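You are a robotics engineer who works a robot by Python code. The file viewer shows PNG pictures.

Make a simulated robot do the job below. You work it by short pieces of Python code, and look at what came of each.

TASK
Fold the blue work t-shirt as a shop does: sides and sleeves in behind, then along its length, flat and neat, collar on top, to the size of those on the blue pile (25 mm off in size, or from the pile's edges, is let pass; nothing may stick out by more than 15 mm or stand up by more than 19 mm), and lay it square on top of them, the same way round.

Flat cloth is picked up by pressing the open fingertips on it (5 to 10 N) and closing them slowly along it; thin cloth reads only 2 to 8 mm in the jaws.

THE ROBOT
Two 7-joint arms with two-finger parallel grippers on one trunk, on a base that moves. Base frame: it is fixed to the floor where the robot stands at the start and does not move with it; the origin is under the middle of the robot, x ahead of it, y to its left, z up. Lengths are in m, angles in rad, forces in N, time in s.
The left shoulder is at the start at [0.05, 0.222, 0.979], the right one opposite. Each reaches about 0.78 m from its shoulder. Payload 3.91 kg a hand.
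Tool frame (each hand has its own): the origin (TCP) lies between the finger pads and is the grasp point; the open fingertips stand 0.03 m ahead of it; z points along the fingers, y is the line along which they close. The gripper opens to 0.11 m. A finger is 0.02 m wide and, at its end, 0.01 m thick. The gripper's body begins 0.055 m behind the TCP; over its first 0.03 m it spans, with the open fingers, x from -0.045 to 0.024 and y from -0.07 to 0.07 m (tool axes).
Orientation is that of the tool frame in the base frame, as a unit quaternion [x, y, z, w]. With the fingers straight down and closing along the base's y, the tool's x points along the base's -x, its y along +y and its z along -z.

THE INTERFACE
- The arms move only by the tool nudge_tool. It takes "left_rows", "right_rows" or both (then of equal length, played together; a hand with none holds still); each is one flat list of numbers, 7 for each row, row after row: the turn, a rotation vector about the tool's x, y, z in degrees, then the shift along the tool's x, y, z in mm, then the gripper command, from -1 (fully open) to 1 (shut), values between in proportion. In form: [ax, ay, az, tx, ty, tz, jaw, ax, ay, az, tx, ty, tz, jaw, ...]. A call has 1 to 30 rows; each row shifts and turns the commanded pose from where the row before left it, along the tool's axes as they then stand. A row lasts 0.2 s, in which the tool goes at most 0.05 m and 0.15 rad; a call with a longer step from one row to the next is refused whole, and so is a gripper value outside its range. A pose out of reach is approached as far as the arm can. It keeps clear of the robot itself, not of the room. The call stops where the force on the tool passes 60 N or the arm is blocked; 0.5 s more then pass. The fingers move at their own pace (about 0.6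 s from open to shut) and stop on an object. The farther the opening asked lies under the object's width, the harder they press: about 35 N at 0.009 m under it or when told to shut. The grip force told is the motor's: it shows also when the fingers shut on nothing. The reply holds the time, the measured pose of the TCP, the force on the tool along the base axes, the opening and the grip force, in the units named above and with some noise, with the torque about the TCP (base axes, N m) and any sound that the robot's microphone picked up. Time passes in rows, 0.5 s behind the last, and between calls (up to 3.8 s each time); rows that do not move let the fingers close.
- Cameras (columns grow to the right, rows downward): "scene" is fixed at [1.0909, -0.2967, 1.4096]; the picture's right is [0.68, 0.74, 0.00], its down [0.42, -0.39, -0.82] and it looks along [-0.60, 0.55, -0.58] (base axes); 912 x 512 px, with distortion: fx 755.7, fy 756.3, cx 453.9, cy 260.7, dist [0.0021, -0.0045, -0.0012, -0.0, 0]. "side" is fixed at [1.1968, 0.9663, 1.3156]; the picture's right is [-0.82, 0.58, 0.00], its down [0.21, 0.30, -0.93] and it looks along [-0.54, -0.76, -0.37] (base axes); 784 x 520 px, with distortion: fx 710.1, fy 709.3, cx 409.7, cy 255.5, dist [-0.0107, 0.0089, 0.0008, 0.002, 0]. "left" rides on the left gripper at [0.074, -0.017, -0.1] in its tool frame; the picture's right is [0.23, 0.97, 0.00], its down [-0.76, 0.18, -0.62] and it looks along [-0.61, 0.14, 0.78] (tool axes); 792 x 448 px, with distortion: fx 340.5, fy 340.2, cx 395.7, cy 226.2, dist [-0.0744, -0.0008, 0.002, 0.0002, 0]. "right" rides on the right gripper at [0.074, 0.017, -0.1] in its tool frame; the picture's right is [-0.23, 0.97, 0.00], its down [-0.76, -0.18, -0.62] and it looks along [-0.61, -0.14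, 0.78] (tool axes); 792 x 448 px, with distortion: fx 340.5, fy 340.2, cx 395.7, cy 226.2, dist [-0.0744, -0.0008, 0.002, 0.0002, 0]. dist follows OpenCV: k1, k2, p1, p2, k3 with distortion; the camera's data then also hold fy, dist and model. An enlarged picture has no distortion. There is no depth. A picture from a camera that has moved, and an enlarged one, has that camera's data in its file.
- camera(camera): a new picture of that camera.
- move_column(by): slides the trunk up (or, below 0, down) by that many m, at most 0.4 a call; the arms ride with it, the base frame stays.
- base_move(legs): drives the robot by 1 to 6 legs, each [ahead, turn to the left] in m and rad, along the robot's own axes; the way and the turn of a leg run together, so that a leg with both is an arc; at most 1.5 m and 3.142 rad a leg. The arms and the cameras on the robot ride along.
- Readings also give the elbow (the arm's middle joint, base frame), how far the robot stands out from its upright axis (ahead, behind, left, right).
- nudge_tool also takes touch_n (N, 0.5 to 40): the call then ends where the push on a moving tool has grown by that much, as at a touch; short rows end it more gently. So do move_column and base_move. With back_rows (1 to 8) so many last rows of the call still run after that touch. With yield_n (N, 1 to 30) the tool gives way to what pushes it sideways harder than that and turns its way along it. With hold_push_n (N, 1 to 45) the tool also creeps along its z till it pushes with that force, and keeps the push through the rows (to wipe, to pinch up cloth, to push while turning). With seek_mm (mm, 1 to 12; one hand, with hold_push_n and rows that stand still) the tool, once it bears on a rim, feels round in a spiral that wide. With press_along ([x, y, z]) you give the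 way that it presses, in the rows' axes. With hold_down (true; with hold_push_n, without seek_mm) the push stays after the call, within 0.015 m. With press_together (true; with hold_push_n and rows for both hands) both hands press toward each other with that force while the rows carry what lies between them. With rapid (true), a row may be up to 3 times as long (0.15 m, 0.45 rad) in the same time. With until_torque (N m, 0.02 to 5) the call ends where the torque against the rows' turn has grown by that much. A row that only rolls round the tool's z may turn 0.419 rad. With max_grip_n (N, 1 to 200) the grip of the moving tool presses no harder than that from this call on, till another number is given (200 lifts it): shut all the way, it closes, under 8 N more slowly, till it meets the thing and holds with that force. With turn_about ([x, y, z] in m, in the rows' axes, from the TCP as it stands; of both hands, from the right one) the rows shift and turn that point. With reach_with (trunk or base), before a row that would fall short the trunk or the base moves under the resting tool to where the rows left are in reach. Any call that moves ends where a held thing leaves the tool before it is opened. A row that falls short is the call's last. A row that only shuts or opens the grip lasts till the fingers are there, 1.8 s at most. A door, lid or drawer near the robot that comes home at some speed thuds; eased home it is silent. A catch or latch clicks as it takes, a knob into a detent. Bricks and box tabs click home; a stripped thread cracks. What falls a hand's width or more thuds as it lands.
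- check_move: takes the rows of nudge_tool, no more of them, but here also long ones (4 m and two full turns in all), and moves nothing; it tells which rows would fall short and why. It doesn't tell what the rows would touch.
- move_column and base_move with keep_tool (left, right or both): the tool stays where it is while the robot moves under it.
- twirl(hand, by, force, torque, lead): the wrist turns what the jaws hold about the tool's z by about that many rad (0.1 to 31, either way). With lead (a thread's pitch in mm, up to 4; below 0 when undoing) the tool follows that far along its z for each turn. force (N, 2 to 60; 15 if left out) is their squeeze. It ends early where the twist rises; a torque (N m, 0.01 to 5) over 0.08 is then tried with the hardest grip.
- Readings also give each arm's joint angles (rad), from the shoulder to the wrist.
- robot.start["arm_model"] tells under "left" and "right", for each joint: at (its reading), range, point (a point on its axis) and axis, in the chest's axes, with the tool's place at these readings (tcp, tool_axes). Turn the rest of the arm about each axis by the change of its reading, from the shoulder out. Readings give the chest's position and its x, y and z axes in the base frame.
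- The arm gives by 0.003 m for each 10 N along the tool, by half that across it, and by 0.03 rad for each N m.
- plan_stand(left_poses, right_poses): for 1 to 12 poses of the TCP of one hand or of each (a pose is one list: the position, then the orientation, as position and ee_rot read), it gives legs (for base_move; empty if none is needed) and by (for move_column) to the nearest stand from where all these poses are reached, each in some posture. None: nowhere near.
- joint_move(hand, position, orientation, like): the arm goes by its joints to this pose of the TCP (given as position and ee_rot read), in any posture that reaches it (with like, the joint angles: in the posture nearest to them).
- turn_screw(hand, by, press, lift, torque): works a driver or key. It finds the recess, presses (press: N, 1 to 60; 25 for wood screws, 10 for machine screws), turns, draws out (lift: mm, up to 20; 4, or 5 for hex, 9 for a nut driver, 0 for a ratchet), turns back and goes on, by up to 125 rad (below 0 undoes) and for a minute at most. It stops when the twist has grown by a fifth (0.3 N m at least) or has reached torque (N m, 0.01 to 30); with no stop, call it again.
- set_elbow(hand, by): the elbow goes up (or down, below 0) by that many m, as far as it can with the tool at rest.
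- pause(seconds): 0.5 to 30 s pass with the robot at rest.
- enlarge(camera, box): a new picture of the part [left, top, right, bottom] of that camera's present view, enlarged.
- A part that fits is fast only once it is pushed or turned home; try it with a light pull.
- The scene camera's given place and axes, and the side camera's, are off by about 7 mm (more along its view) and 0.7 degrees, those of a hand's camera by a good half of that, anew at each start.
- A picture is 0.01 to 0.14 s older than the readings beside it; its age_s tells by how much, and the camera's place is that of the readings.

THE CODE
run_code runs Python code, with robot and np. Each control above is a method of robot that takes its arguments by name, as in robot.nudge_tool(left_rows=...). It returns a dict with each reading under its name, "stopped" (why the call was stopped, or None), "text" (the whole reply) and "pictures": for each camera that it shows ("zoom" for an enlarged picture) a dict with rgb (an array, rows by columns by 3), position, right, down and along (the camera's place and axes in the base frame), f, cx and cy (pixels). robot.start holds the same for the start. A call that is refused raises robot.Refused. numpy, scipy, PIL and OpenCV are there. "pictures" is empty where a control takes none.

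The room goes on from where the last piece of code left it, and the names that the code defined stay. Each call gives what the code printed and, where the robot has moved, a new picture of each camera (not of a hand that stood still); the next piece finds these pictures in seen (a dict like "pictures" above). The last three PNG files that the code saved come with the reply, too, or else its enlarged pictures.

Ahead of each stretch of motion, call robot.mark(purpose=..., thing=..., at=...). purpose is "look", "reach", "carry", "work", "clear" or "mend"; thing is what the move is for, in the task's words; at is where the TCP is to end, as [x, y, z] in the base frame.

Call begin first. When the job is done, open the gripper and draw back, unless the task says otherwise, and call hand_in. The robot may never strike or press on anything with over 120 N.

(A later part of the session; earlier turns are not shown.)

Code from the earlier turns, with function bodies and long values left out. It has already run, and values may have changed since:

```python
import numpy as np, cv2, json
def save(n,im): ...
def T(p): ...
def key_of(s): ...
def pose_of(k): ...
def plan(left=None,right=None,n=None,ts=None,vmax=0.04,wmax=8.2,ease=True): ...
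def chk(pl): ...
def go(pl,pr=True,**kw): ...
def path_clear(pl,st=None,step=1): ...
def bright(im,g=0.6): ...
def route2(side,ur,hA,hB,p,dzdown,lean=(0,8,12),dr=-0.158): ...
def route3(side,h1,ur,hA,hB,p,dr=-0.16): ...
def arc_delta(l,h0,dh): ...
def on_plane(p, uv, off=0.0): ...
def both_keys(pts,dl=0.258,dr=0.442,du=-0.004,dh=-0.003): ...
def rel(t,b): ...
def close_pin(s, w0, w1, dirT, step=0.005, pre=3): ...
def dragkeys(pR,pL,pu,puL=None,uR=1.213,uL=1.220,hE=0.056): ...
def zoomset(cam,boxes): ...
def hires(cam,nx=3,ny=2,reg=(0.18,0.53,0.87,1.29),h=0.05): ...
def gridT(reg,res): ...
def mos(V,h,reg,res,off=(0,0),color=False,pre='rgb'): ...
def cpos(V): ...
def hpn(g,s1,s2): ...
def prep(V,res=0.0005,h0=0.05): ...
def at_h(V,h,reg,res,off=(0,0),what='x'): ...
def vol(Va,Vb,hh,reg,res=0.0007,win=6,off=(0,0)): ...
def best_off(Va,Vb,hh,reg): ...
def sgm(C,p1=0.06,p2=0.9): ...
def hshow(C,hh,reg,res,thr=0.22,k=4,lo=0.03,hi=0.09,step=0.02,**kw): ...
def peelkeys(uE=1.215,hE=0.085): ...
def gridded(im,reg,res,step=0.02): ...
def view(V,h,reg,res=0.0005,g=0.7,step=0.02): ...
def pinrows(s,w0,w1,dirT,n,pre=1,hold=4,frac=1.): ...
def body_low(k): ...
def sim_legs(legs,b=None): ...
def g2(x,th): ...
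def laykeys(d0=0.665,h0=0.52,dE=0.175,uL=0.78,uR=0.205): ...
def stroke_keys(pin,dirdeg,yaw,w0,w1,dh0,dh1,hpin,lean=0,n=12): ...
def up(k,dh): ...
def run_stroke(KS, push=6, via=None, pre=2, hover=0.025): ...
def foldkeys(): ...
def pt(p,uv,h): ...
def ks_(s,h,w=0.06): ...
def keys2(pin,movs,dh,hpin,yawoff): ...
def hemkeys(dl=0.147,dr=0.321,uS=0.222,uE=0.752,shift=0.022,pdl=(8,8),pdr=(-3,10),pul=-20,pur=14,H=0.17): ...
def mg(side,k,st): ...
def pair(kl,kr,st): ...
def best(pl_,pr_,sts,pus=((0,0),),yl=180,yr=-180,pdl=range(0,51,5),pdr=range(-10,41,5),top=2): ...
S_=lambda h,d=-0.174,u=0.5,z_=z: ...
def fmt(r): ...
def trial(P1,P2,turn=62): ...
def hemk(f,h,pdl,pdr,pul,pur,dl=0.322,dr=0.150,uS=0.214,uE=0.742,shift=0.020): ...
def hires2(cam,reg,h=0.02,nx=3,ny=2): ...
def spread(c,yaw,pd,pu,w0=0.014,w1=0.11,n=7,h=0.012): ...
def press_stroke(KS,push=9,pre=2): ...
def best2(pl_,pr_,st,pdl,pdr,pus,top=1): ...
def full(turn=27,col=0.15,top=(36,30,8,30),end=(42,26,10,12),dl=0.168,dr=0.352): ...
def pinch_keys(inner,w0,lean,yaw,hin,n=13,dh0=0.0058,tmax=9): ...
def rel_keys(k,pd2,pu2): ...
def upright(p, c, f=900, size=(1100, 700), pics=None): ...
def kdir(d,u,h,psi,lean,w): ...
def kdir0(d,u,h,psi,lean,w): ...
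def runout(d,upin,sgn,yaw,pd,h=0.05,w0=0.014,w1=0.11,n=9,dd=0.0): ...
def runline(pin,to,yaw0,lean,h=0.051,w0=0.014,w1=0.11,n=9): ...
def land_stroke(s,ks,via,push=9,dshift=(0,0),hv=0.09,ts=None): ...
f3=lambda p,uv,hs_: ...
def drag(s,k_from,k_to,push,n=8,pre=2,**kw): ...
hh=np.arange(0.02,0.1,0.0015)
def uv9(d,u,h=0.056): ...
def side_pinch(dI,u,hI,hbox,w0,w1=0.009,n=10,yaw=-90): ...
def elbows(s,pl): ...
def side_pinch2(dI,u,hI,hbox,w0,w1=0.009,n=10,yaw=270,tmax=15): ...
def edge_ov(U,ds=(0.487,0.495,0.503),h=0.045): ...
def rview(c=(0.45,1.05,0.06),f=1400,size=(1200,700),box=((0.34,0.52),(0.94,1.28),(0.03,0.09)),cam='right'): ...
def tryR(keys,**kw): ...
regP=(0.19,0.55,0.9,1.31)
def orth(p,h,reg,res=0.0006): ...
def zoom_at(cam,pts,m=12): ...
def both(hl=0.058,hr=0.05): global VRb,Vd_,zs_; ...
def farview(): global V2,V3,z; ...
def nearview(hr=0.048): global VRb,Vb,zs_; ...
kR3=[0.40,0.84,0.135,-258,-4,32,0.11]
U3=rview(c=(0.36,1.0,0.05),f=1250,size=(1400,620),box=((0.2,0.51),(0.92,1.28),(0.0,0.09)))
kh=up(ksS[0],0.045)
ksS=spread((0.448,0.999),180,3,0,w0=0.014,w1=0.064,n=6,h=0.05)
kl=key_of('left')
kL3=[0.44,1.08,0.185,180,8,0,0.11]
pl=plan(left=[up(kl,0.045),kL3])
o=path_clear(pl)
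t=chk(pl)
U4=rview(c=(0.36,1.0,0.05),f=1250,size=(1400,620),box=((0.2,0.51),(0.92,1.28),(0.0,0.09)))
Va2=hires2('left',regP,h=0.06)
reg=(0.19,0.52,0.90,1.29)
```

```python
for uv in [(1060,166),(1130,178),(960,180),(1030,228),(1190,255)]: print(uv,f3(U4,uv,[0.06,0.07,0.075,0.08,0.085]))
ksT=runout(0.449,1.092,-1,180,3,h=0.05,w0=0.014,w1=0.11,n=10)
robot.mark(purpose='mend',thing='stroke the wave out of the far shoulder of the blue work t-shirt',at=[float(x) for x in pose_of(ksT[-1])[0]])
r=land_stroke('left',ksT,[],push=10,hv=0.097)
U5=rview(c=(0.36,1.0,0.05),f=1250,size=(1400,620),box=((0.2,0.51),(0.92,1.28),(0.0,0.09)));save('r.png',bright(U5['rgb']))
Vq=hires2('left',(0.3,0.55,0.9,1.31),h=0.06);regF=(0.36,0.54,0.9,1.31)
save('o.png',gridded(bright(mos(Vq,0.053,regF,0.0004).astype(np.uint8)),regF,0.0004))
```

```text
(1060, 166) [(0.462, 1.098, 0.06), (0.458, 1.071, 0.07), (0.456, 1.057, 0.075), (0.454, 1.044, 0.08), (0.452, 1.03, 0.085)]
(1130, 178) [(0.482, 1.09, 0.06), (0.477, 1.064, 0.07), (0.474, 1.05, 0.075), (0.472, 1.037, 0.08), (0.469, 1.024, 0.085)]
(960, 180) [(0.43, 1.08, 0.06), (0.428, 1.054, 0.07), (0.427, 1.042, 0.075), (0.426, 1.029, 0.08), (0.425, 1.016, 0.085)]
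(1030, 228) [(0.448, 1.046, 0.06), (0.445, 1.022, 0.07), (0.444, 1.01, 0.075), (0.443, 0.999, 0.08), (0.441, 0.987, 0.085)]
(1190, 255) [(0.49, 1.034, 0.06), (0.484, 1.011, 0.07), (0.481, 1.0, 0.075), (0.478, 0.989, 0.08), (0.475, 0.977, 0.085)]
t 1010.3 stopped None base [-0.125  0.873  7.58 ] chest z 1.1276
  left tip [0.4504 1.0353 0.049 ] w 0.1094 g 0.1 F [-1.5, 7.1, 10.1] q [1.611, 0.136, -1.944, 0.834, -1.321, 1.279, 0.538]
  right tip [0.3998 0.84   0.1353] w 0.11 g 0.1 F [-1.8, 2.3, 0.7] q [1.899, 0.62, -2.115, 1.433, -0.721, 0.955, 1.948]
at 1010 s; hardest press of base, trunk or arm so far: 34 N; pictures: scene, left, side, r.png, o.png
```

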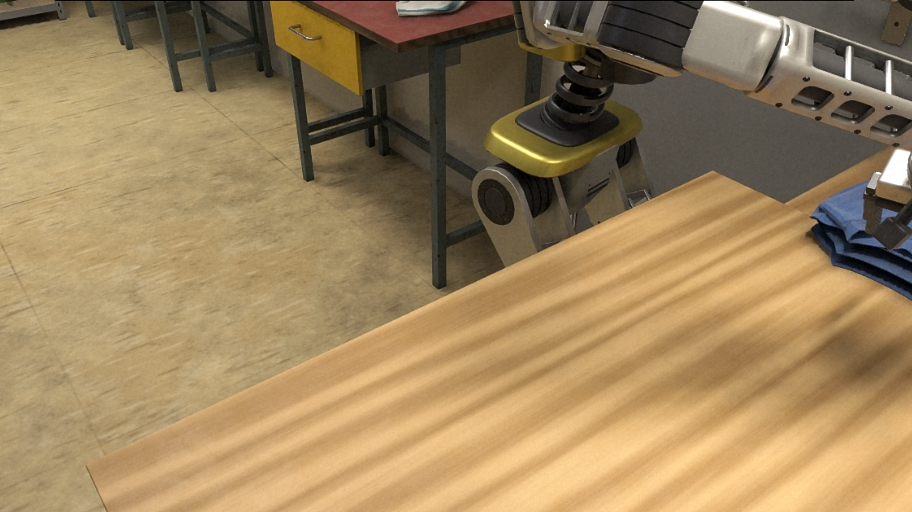

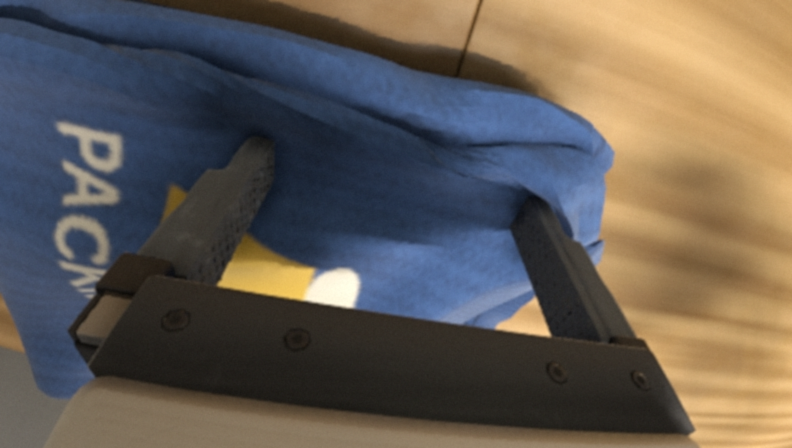

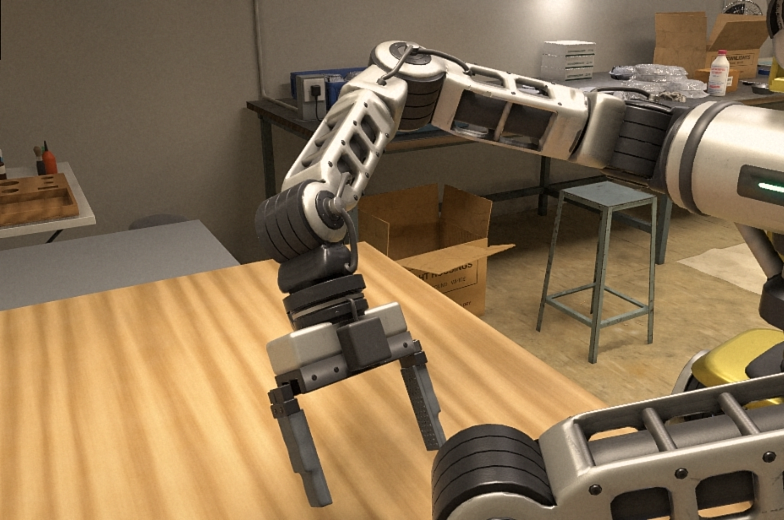

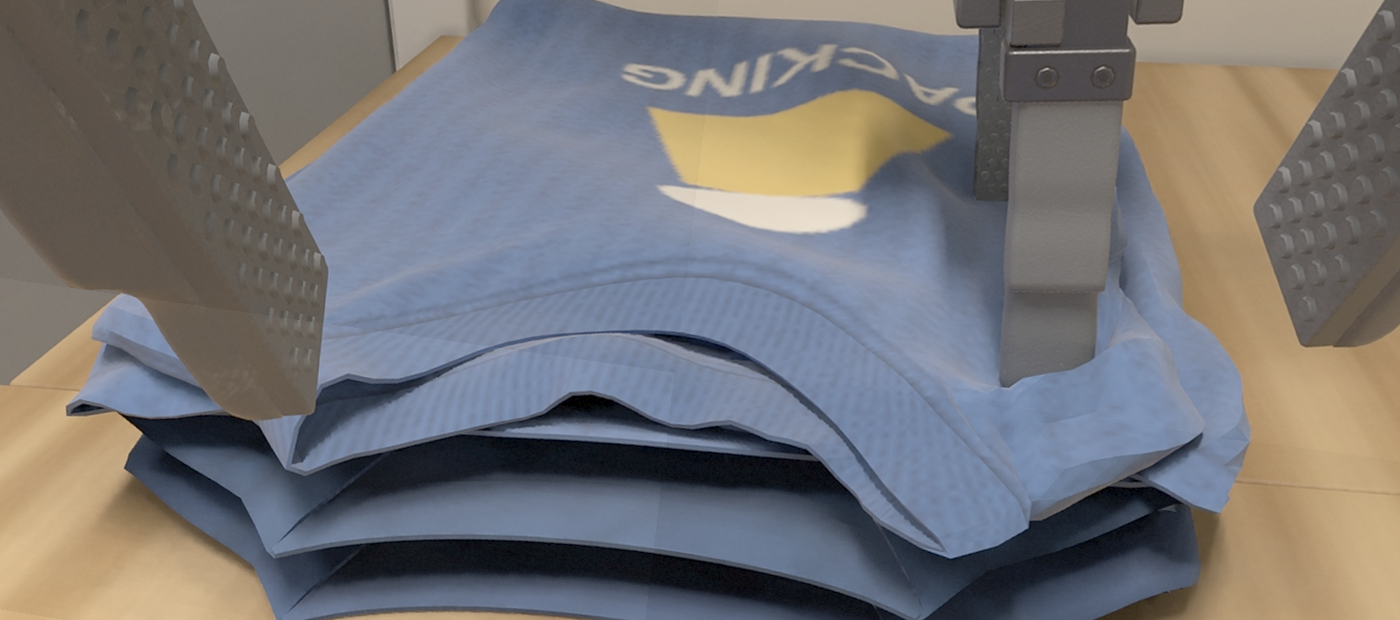

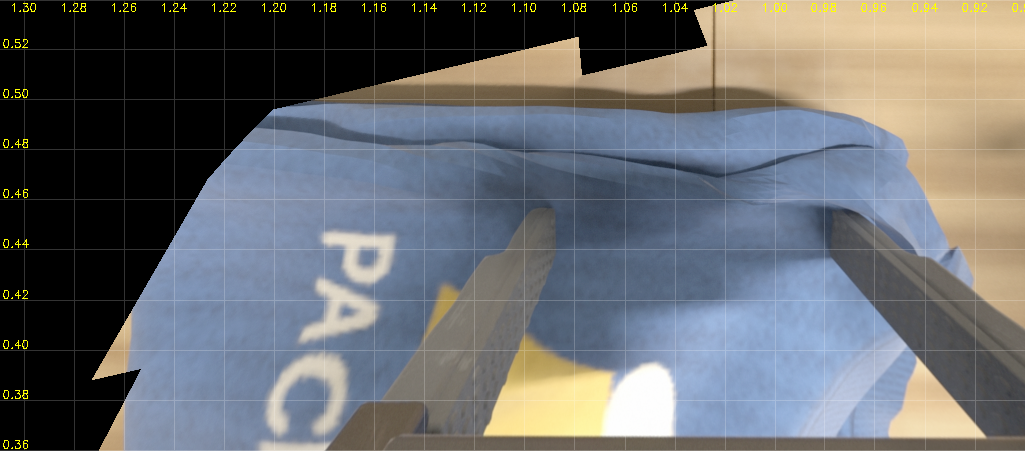

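```python
k0=key_of('left');k0[3:6]=[180,3,0];k1=k0.copy();k1[1]+=0.011
robot.mark(purpose='mend',thing='ease the far side of the blue work t-shirt back',at=[float(x) for x in pose_of(k1)[0]])
r=drag('left',k0,k1,8,n=3,pre=1)
kl=key_of('left');kL3=[0.44,1.15,0.185,180,8,0,0.11]
pl=plan(left=[up(kl,0.045),kL3]);o=path_clear(pl);print(o[:6],o[-1]);t=chk(pl);assert 'every row' in t
robot.mark(purpose='clear',thing='the blue work t-shirt',at=[float(x) for x in pose_of(kL3)[0]])
r=go(pl)
U4=rview(c=(0.36,1.0,0.05),f=1250,size=(1400,620),box=((0.2,0.51),(0.92,1.28),(0.0,0.09)));save('r.png',np.vstack([bright(U3['rgb'])[0:540],bright(U4['rgb'])[0:540]]))
Va2=hires2('left',regP,h=0.06);reg=(0.19,0.52,0.90,1.29)
save('o.png',gridded(bright(mos(Va2,0.058,reg,0.0004).astype(np.uint8)),reg,0.0004));print(T(Va2['base']['position']))
```

```text
t 1011.9 stopped None base [-0.125  0.873  7.58 ] chest z 1.1276
  left tip [0.4496 1.0404 0.0492] w 0.11 g 0.0 F [-0.1, -2.6, 7.7] q [1.613, 0.159, -1.941, 0.853, -1.319, 1.272, 0.529]
  right tip [0.4    0.8395 0.1352] w 0.11 g 0.0 F [-1.9, 2.3, 0.8] q [1.899, 0.62, -2.115, 1.433, -0.721, 0.955, 1.948]
('margins', 0.59, 0.86, 'D', np.float64(0.547), np.float64(0.465)) (0.122, 'body-fing')
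check 9 every row is in reach
t 1014.1 stopped None base [-0.125  0.873  7.58 ] chest z 1.1276
  left tip [0.4394 1.1514 0.1816] w 0.11 g 0.0 F [-0.8, 1.6, -1.0] q [1.866, 0.468, -1.885, 1.061, -1.314, 1.431, 0.421]
  right tip [0.4006 0.8398 0.1347] w 0.11 g 0.1 F [-2.0, 1.9, 0.2] q [1.899, 0.62, -2.115, 1.433, -0.721, 0.955, 1.948]
[0.49501418 1.16900493 0.3205    ]
at 1014 s; hardest press of base, trunk or arm so far: 34 N; pictures: scene, left, side, r.png, o.png
```

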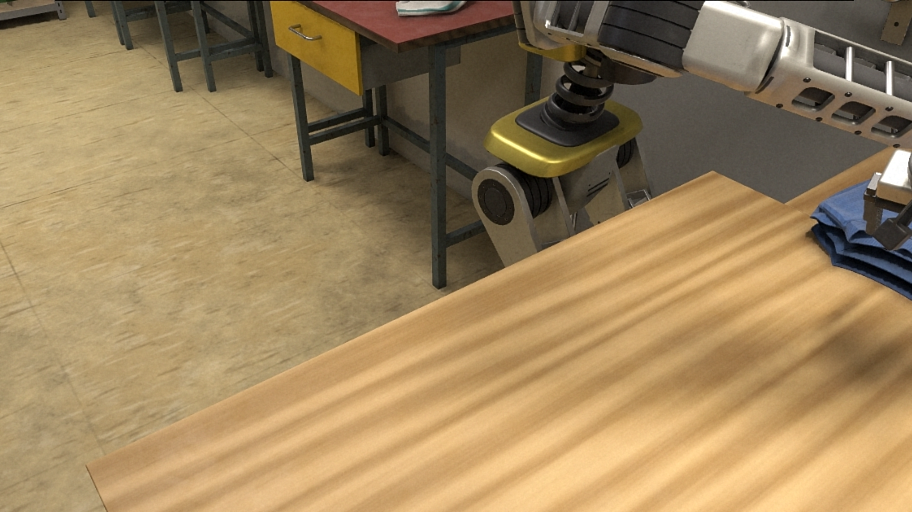

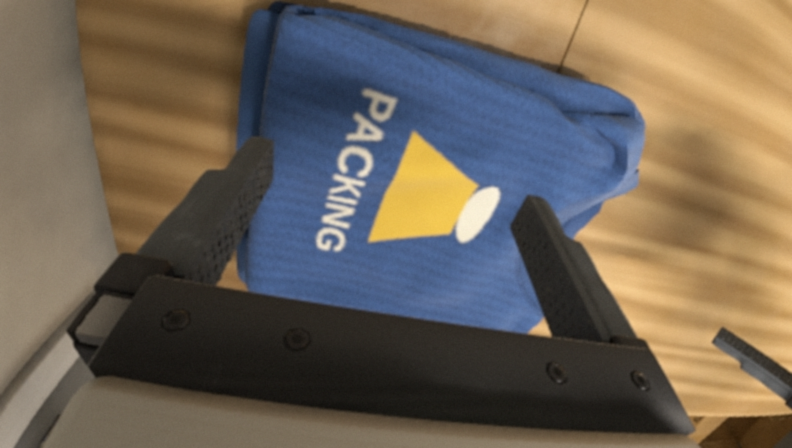

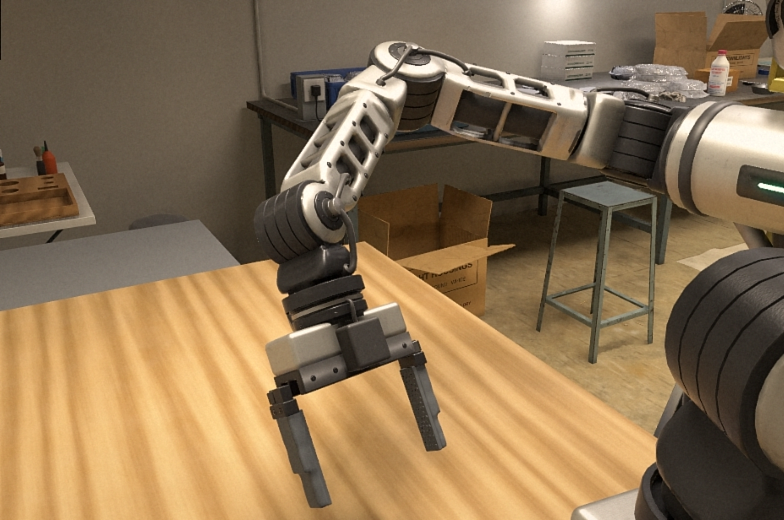

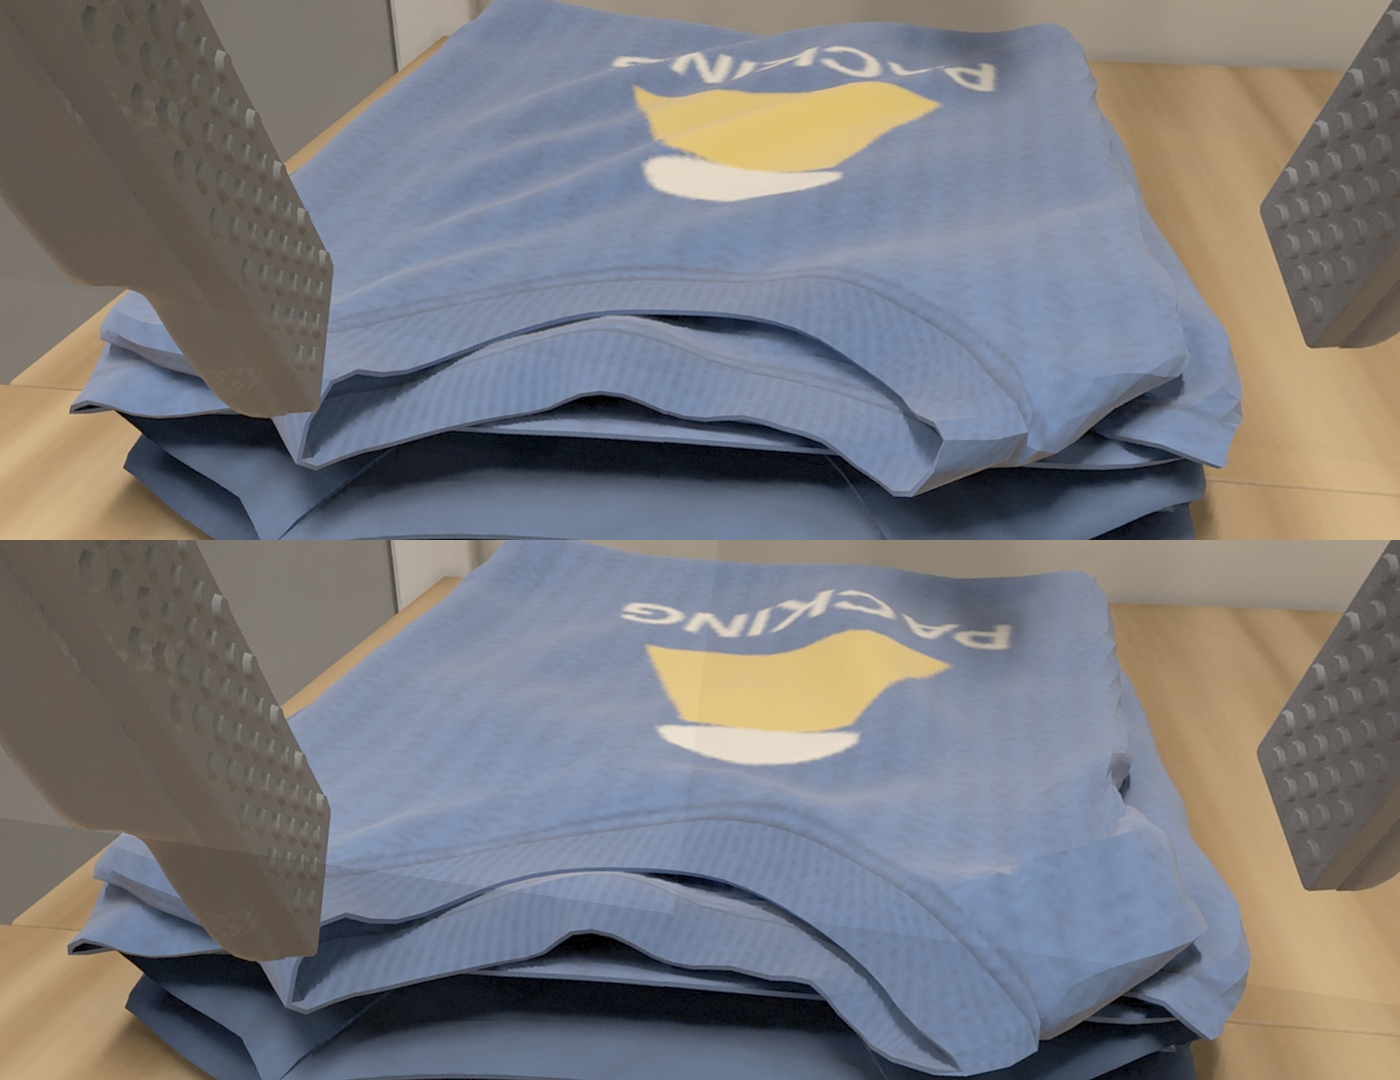

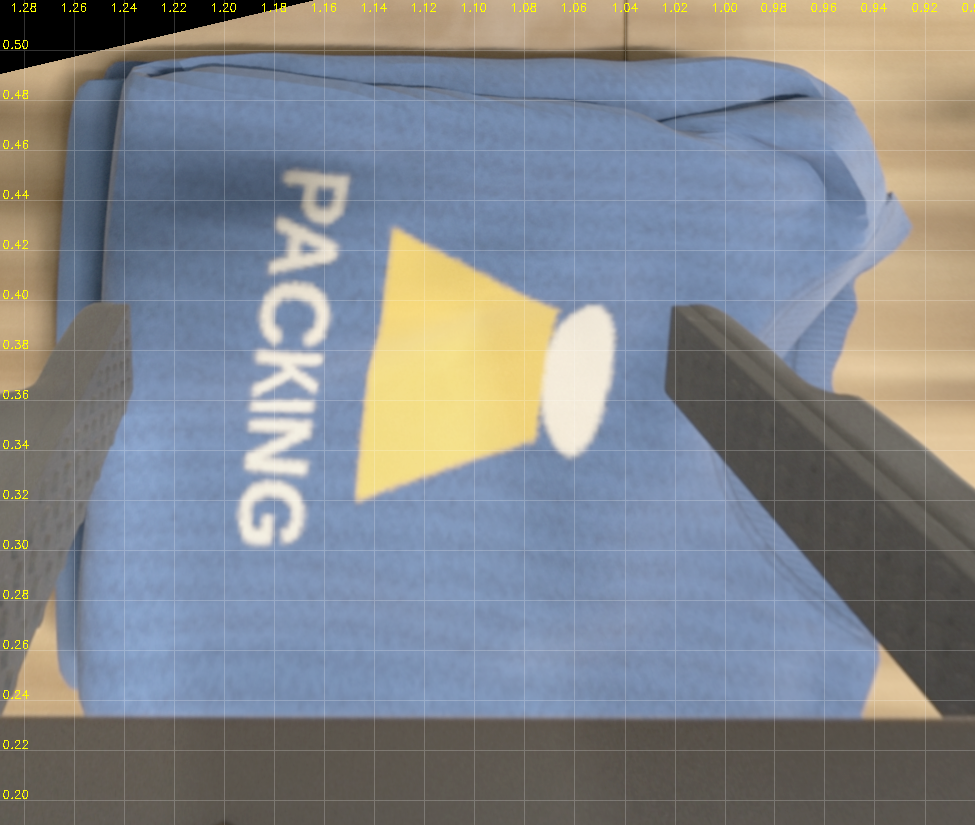

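```python
uI=1.219;dP=0.435
ksP=[[dP,uI+w/2,0.048,180,2,0,w] for w in np.linspace(0.042,0.004,8)]
robot.mark(purpose='mend',thing='fold of the blue work t-shirt',at=[float(x) for x in pose_of(ksP[-1])[0]])
r=land_stroke('left',ksP,[],push=6,hv=0.088)
w=r['left_gripper_width'];print(w)
if w>0.0052:
    kc=key_of('left')
    k1=[kc[0],kc[1]+0.001,0.056,180,2,0,0.0];k2=[kc[0]-0.001,kc[1]+0.034,0.056,180,2,0,0.0]
    pl=plan(left=[k1,k2],n=10);t=chk(pl);assert 'every row' in t
    robot.mark(purpose='mend',thing='draw the blue work t-shirt square onto the pile',at=[float(x) for x in pose_of(k2)[0]])
    r=go(pl)
U4=rview(c=(0.36,1.0,0.05),f=1250,size=(1400,620),box=((0.2,0.51),(0.92,1.28),(0.0,0.09)));save('r.png',bright(U4['rgb']))
Vq=hires2('left',(0.3,0.55,0.9,1.31),h=0.06);regF=(0.33,0.54,0.9,1.31)
save('o.png',gridded(bright(mos(Vq,0.056,regF,0.0004).astype(np.uint8)),regF,0.0004))
```

```text
t 1018.8 stopped None base [-0.125  0.873  7.58 ] chest z 1.1276
  left tip [0.4346 1.2235 0.047 ] w 0.0071 g 11.5 F [-2.5, 5.5, 5.3] q [1.595, 0.485, -1.911, 0.834, -1.342, 1.309, 0.187]
  right tip [0.4    0.84   0.1351] w 0.11 g 0.1 F [-2.2, 1.6, -0.2] q [1.899, 0.62, -2.115, 1.433, -0.721, 0.955, 1.948]
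0.0071
check 10 every row is in reach
t 1021.2 stopped None base [-0.125  0.873  7.58 ] chest z 1.1276
  left tip [0.4342 1.2546 0.0531] w 0.0059 g 26.5 F [-1.4, -0.5, 0.8] q [1.592, 0.506, -1.897, 0.752, -1.328, 1.339, 0.087]
  right tip [0.4005 0.8398 0.1348] w 0.11 g 0.1 F [-2.1, 1.7, -0.2] q [1.899, 0.62, -2.115, 1.433, -0.721, 0.955, 1.948]
at 1021 s; hardest press of base, trunk or arm so far: 34 N; pictures: scene, left, side, r.png, o.png
```

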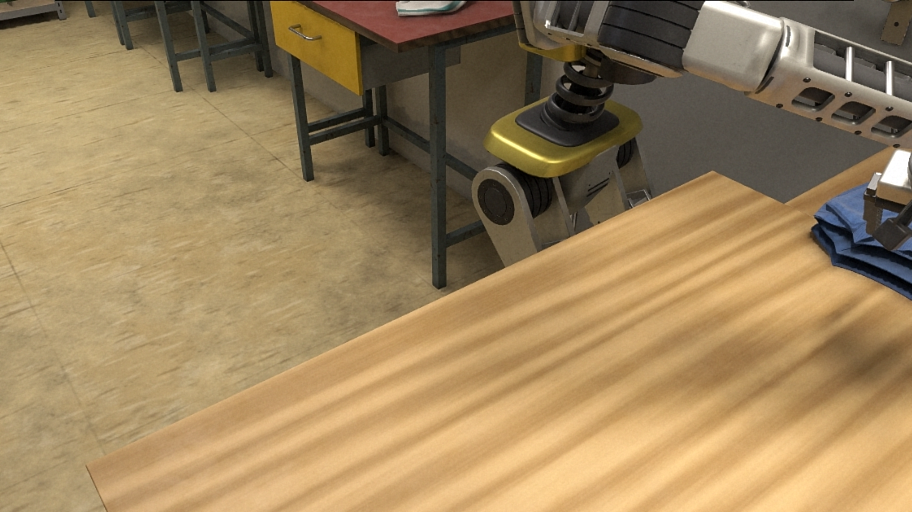

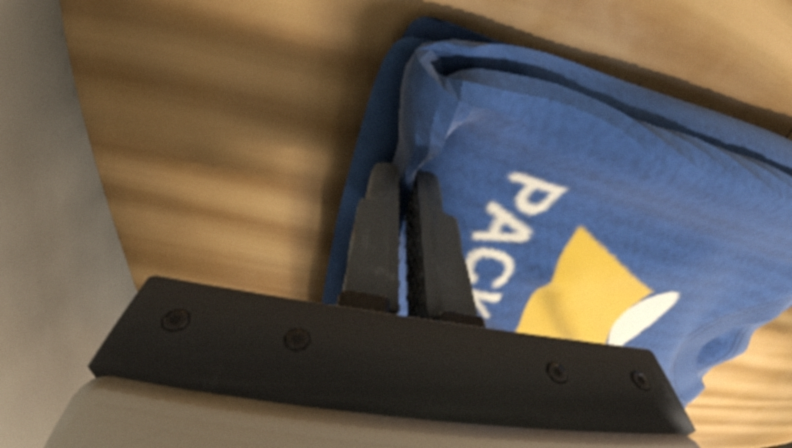

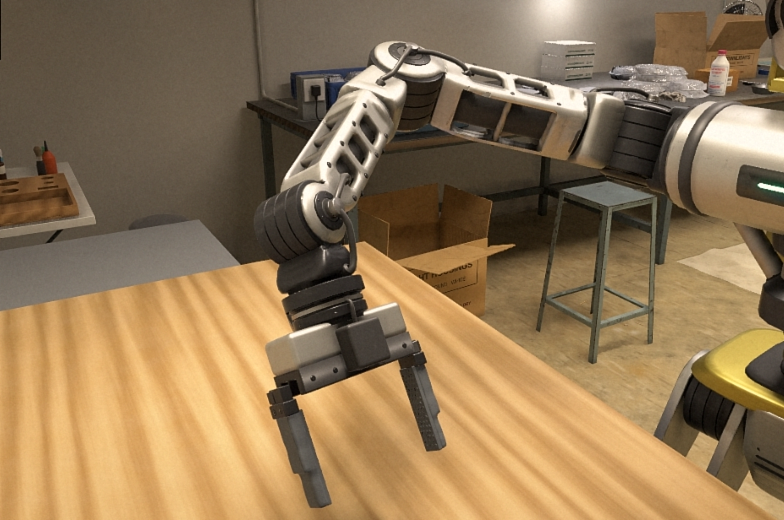

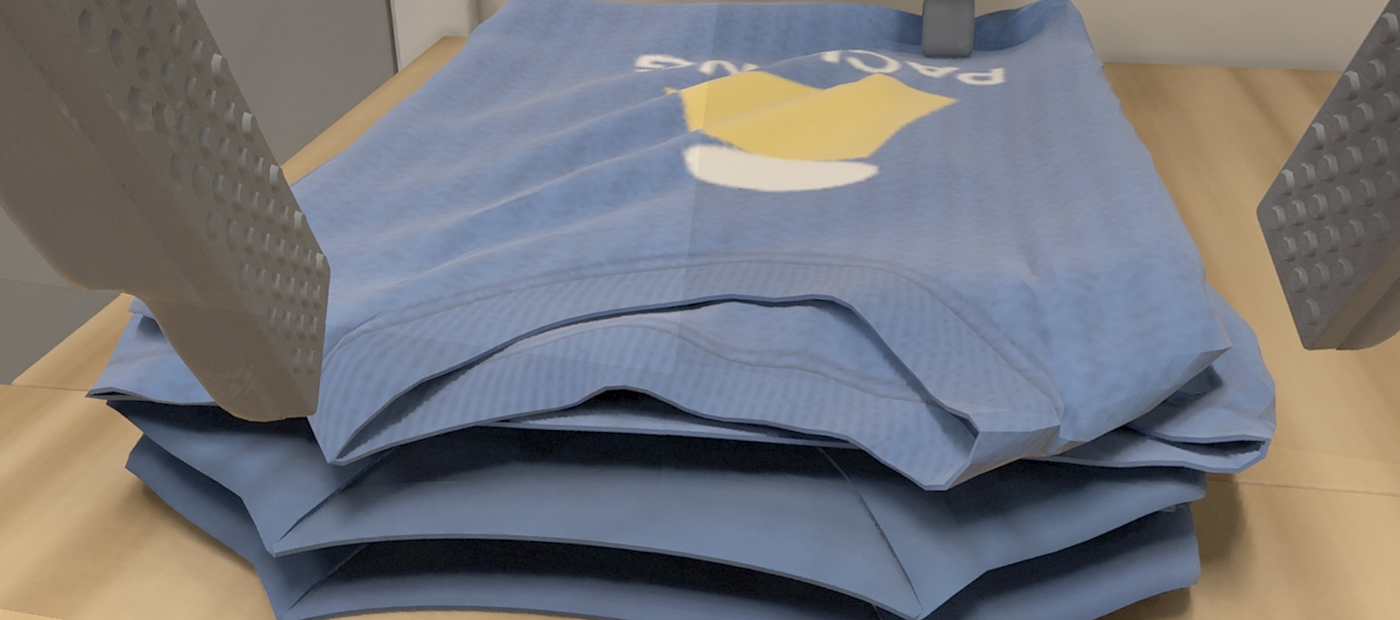

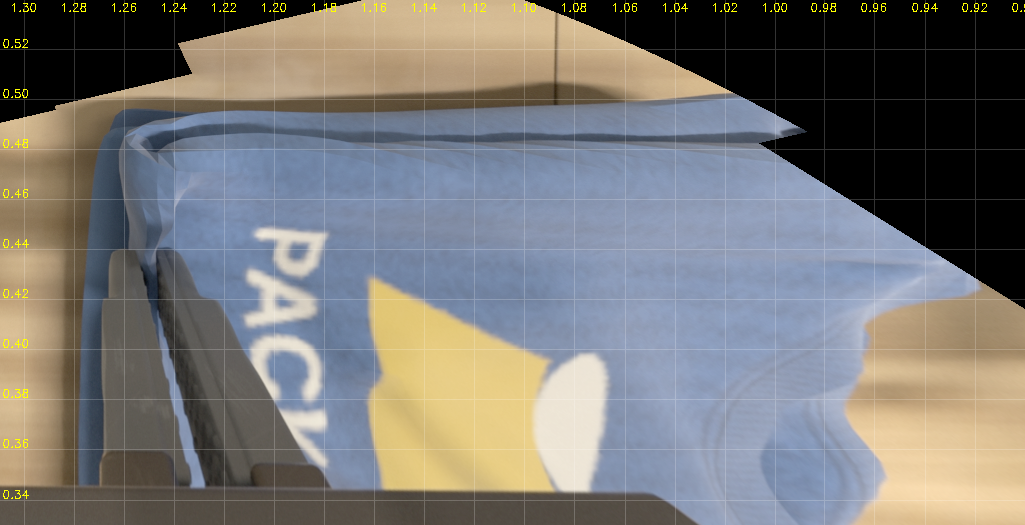

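```python
kc=key_of('left');uI=kc[1]-0.003
ksH=runline((0.437,1.183),(0.456,1.272),180,2,h=0.05,w0=0.014,w1=0.08,n=7);kh=list(ksH[0]);kh[2]=0.094
ks=[[kc[0],kc[1],0.0505,180,2,0,0.0],[kc[0],uI+0.02,0.0505,180,2,0,0.04],[kc[0],uI+0.016,0.092,180,2,0,0.045],kh]
pl=plan(left=ks,n=14);t=chk(pl);assert 'every row' in t
robot.mark(purpose='mend',thing='press the fold of the blue work t-shirt flat',at=[float(x) for x in pose_of(ksH[-1])[0]])
r=go(pl,pr=False);print(r['stopped'])
r=press_stroke({'left':ksH},push=10)
kl=key_of('left');kL3=[0.385,1.20,0.15,180,4,0,0.11]
pl=plan(left=[up(kl,0.045),kL3]);t=chk(pl);assert 'every row' in t
robot.mark(purpose='mend',thing='near half of the fold of the blue work t-shirt',at=[float(x) for x in pose_of(kL3)[0]])
r=go(pl);print(T(r['left_elbow']))
U4=rview(c=(0.36,1.0,0.05),f=1250,size=(1400,620),box=((0.2,0.51),(0.92,1.28),(0.0,0.09)));save('r.png',bright(U4['rgb']))
Va2=hires2('left',regP,h=0.06);reg=(0.19,0.52,0.90,1.29)
save('o.png',gridded(bright(mos(Va2,0.056,reg,0.0004).astype(np.uint8)),reg,0.0004));print(T(Va2['base']['position']))
```

```text
check 14 every row is in reach
None
t 1028.0 stopped None base [-0.125  0.873  7.58 ] chest z 1.1276
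  left tip [0.447  1.2229 0.0467] w 0.0797 g 0.0 F [-2.6, -3.1, 10.2] q [1.552, 0.419, -1.848, 0.672, -1.34, 1.347, -0.112]
  right tip [0.3998 0.8392 0.1352] w 0.11 g 0.2 F [-2.4, 1.0, -0.2] q [1.899, 0.62, -2.115, 1.433, -0.723, 0.955, 1.948]
check 6 every row is in reach
t 1029.7 stopped None base [-0.125  0.873  7.58 ] chest z 1.1276
  left tip [0.3842 1.2036 0.1446] w 0.1097 g 0.0 F [-0.5, 1.9, -1.1] q [1.82, 0.71, -1.857, 1.319, -1.396, 1.438, 0.447]
  right tip [0.4006 0.8399 0.1346] w 0.11 g 0.0 F [-2.2, 1.0, -0.3] q [1.899, 0.62, -2.115, 1.433, -0.721, 0.956, 1.948]
[0.0995511  1.30740423 0.38      ]
[0.44755862 1.22092506 0.2802    ]
at 1030 s; hardest press of base, trunk or arm so far: 34 N; pictures: scene, left, side, r.png, o.png
```

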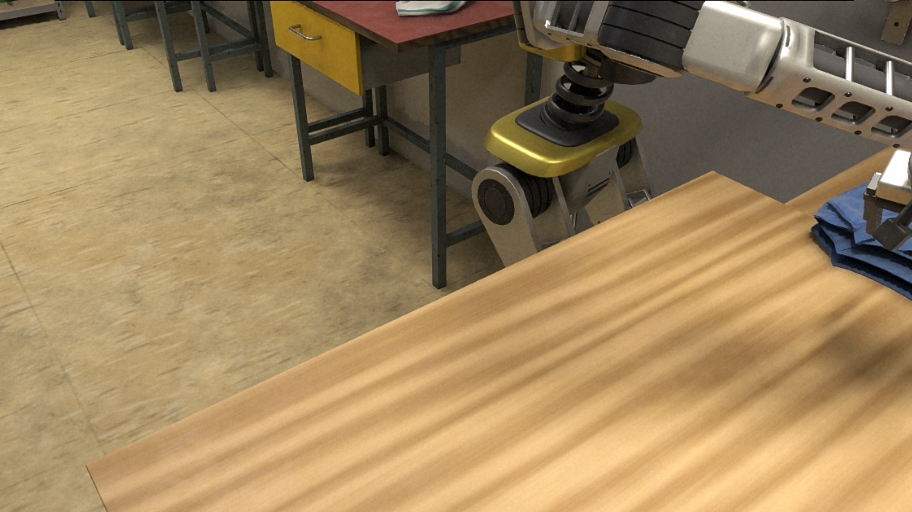

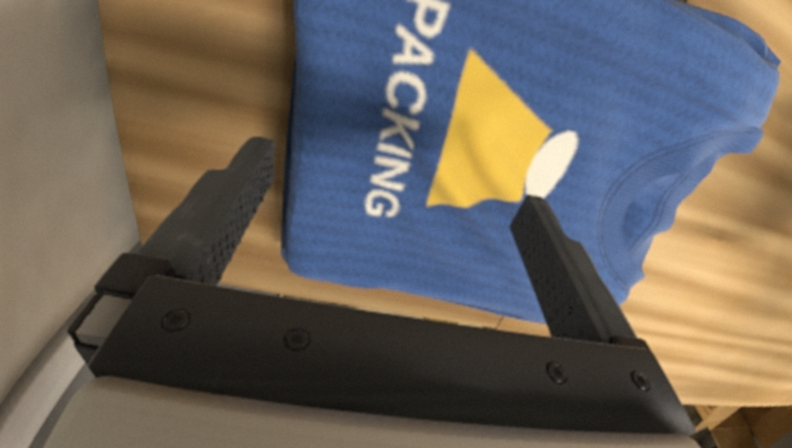

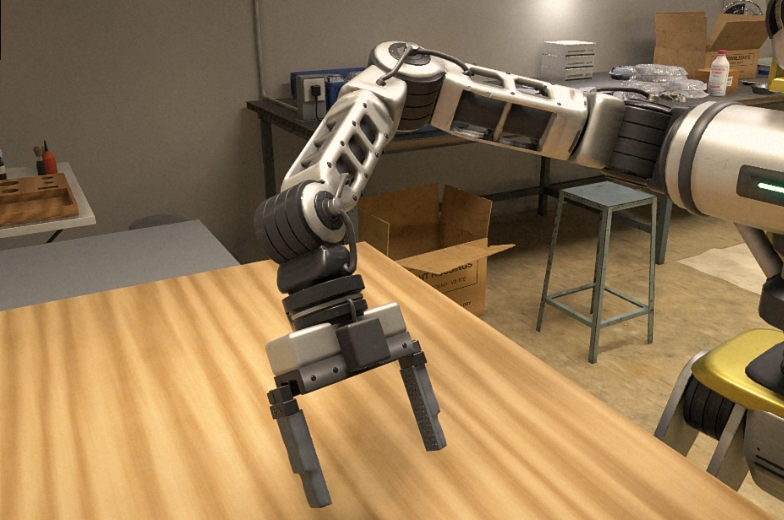

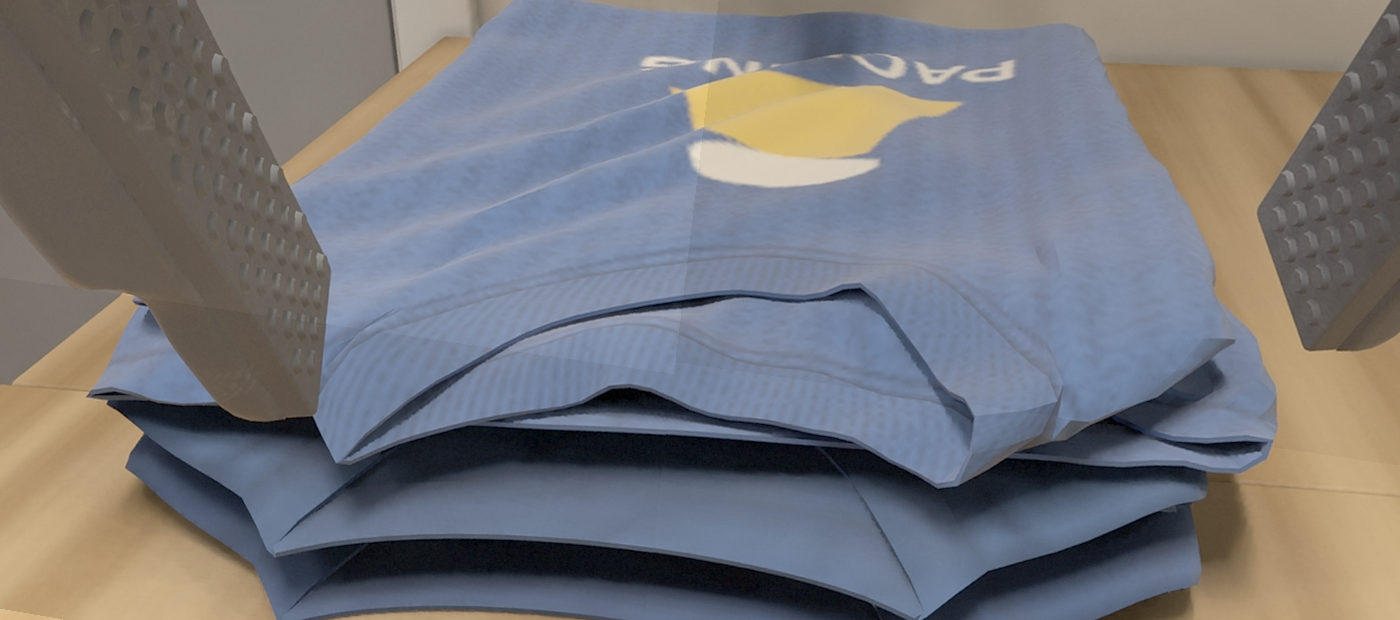

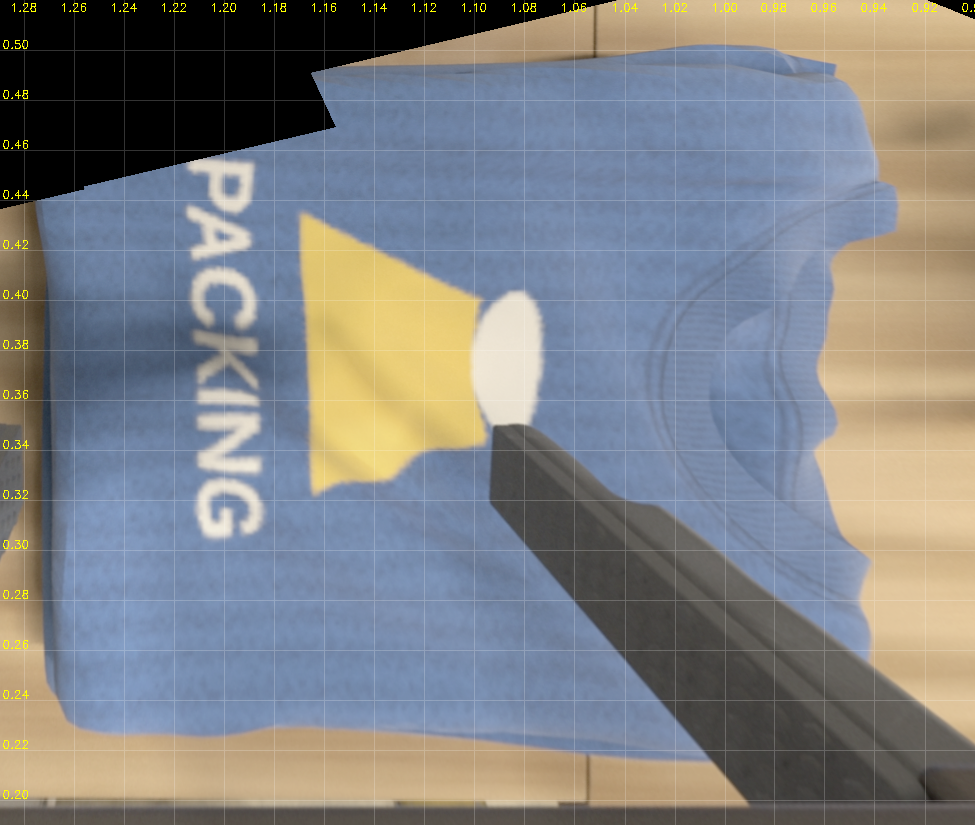

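```python
kL4=[0.455,1.17,0.16,180,8,0,0.11]
pl=plan(left=[kL4]);t=chk(pl);assert 'every row' in t
robot.mark(purpose='look',thing='flatness of the blue work t-shirt',at=[float(x) for x in pose_of(kL4)[0]])
r=go(pl)
Vb2=hires2('left',regP,h=0.06)
reg=(0.19,0.52,0.91,1.29)
for V_ in(Va2,Vb2): prep(V_,h0=0.06)
off,_=best_off(Va2,Vb2,hh[::2],reg);print(off)
C1=vol(Va2,Vb2,hh,reg,off=off);im1,Hm1,S1=hshow(C1,hh,reg,0.0007);save('h.png',im1)
save('o.png',gridded(bright(mos(Vb2,0.056,reg,0.0004).astype(np.uint8)),reg,0.0004));print(T(Vb2['base']['position']))
```

```text
check 2 every row is in reach
t 1030.6 stopped None base [-0.125  0.873  7.58 ] chest z 1.1276
  left tip [0.4544 1.1694 0.1596] w 0.1097 g 0.0 F [-0.3, 0.9, 0.3] q [1.772, 0.454, -1.81, 0.942, -1.379, 1.433, 0.34]
  right tip [0.4005 0.84   0.1349] w 0.11 g 0.0 F [-2.6, 0.1, -0.1] q [1.899, 0.62, -2.115, 1.433, -0.723, 0.955, 1.948]
[0.00034927 0.00066371]
[0.50975514 1.18819461 0.2984    ]
at 1031 s; hardest press of base, trunk or arm so far: 34 N; pictures: scene, left, side, h.png, o.png
```

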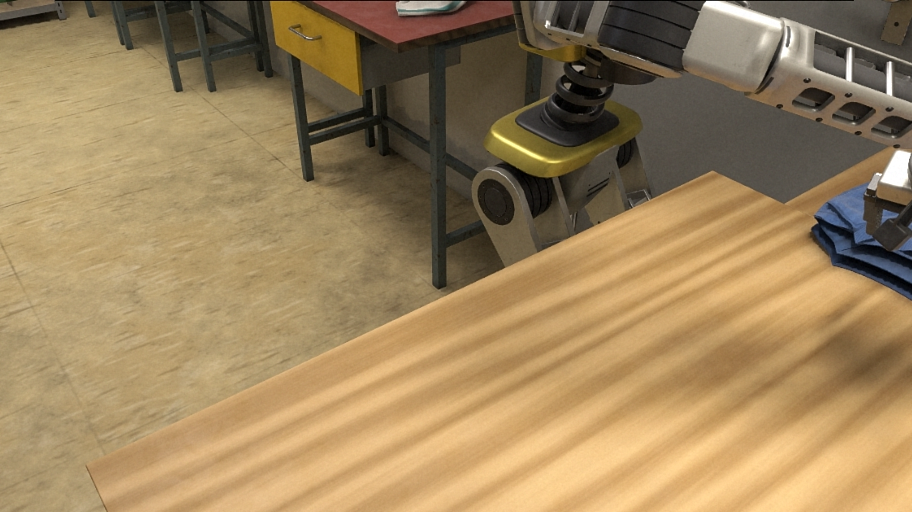

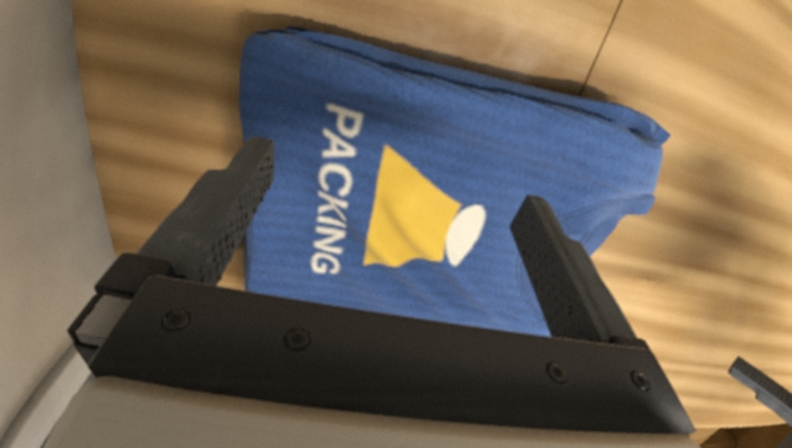

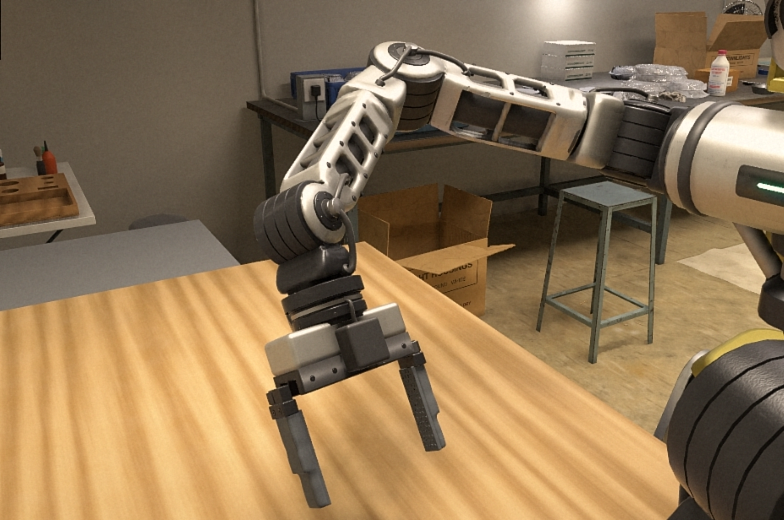

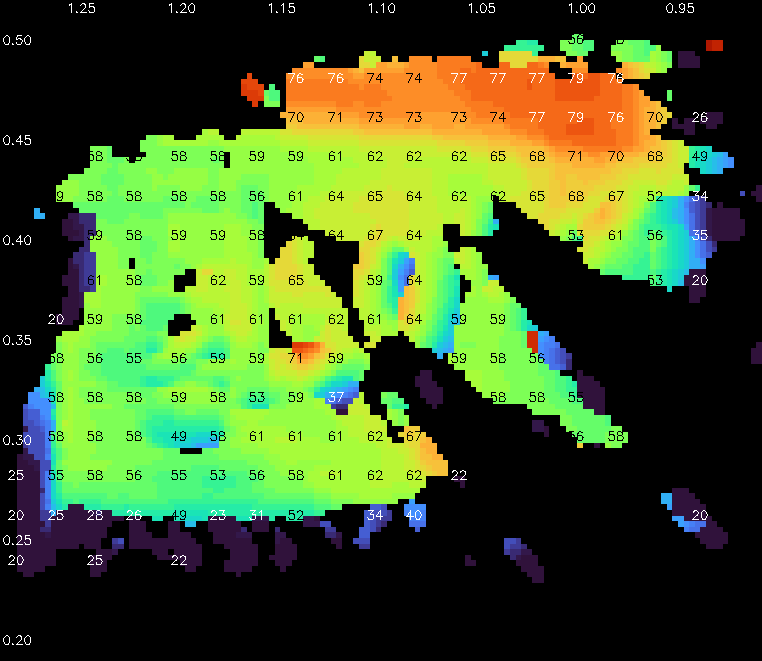

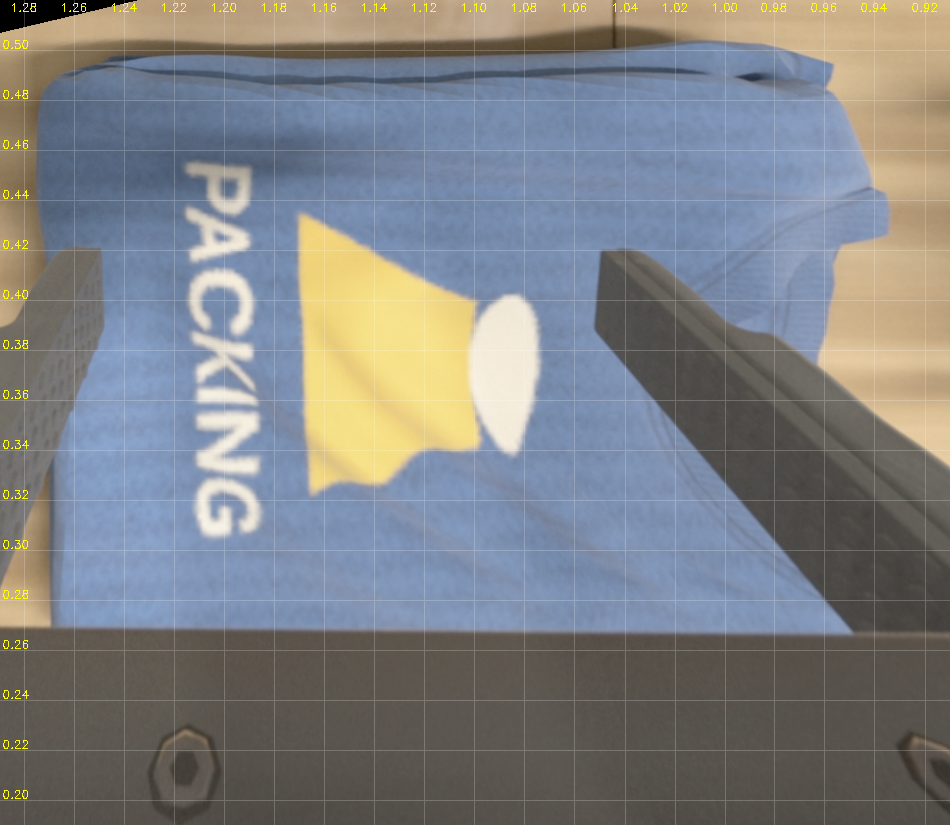

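```python
kLp=[0.471,1.215,0.095,180,3,0,0.0]
kS0=kdir(0.478,1.09,0.056,-25,32,0.0);kS1=kdir(0.474,1.005,0.056,-25,32,0.0);kh=up(kS0,0.042)
pl=plan(left=[[0.463,1.2,0.125,180,5,0,0.05],kLp],right=[[0.44,0.97,0.135,-232,7,30,0.05],kh]);o=path_clear(pl);print(o if isinstance(o,str) else (o[:6],o[-1]));t=chk(pl)
pl2=plan(left=[kLp,up(kLp,-0.048)],right=[kh,kS0]);o=path_clear(pl2);print(o if isinstance(o,str) else (o[:6],o[-1]));t=chk(pl2)
print([round(float(min(T(pose_of(k)[0]+pose_of(k)[1]@np.array([0,y,0.03]))[2] for y in(-k[6]/2-0.01,k[6]/2+0.01))),3) for k in pl['keys']['right']])
```

```text
(('margins', 0.59, 0.18, 'D', np.float64(0.576), np.float64(0.577)), (0.031, 'body-body'))
check 10 every row is in reach
(('margins', 0.58, 0.14, 'D', np.float64(0.579), np.float64(0.581)), (0.031, 'body-body'))
check 20 every row is in reach
[0.129, 0.125, 0.123, 0.121, 0.121, 0.119, 0.113, 0.105, 0.098, 0.093]
at 1031 s; hardest press of base, trunk or arm so far: 34 N; pictures: scene, side
```

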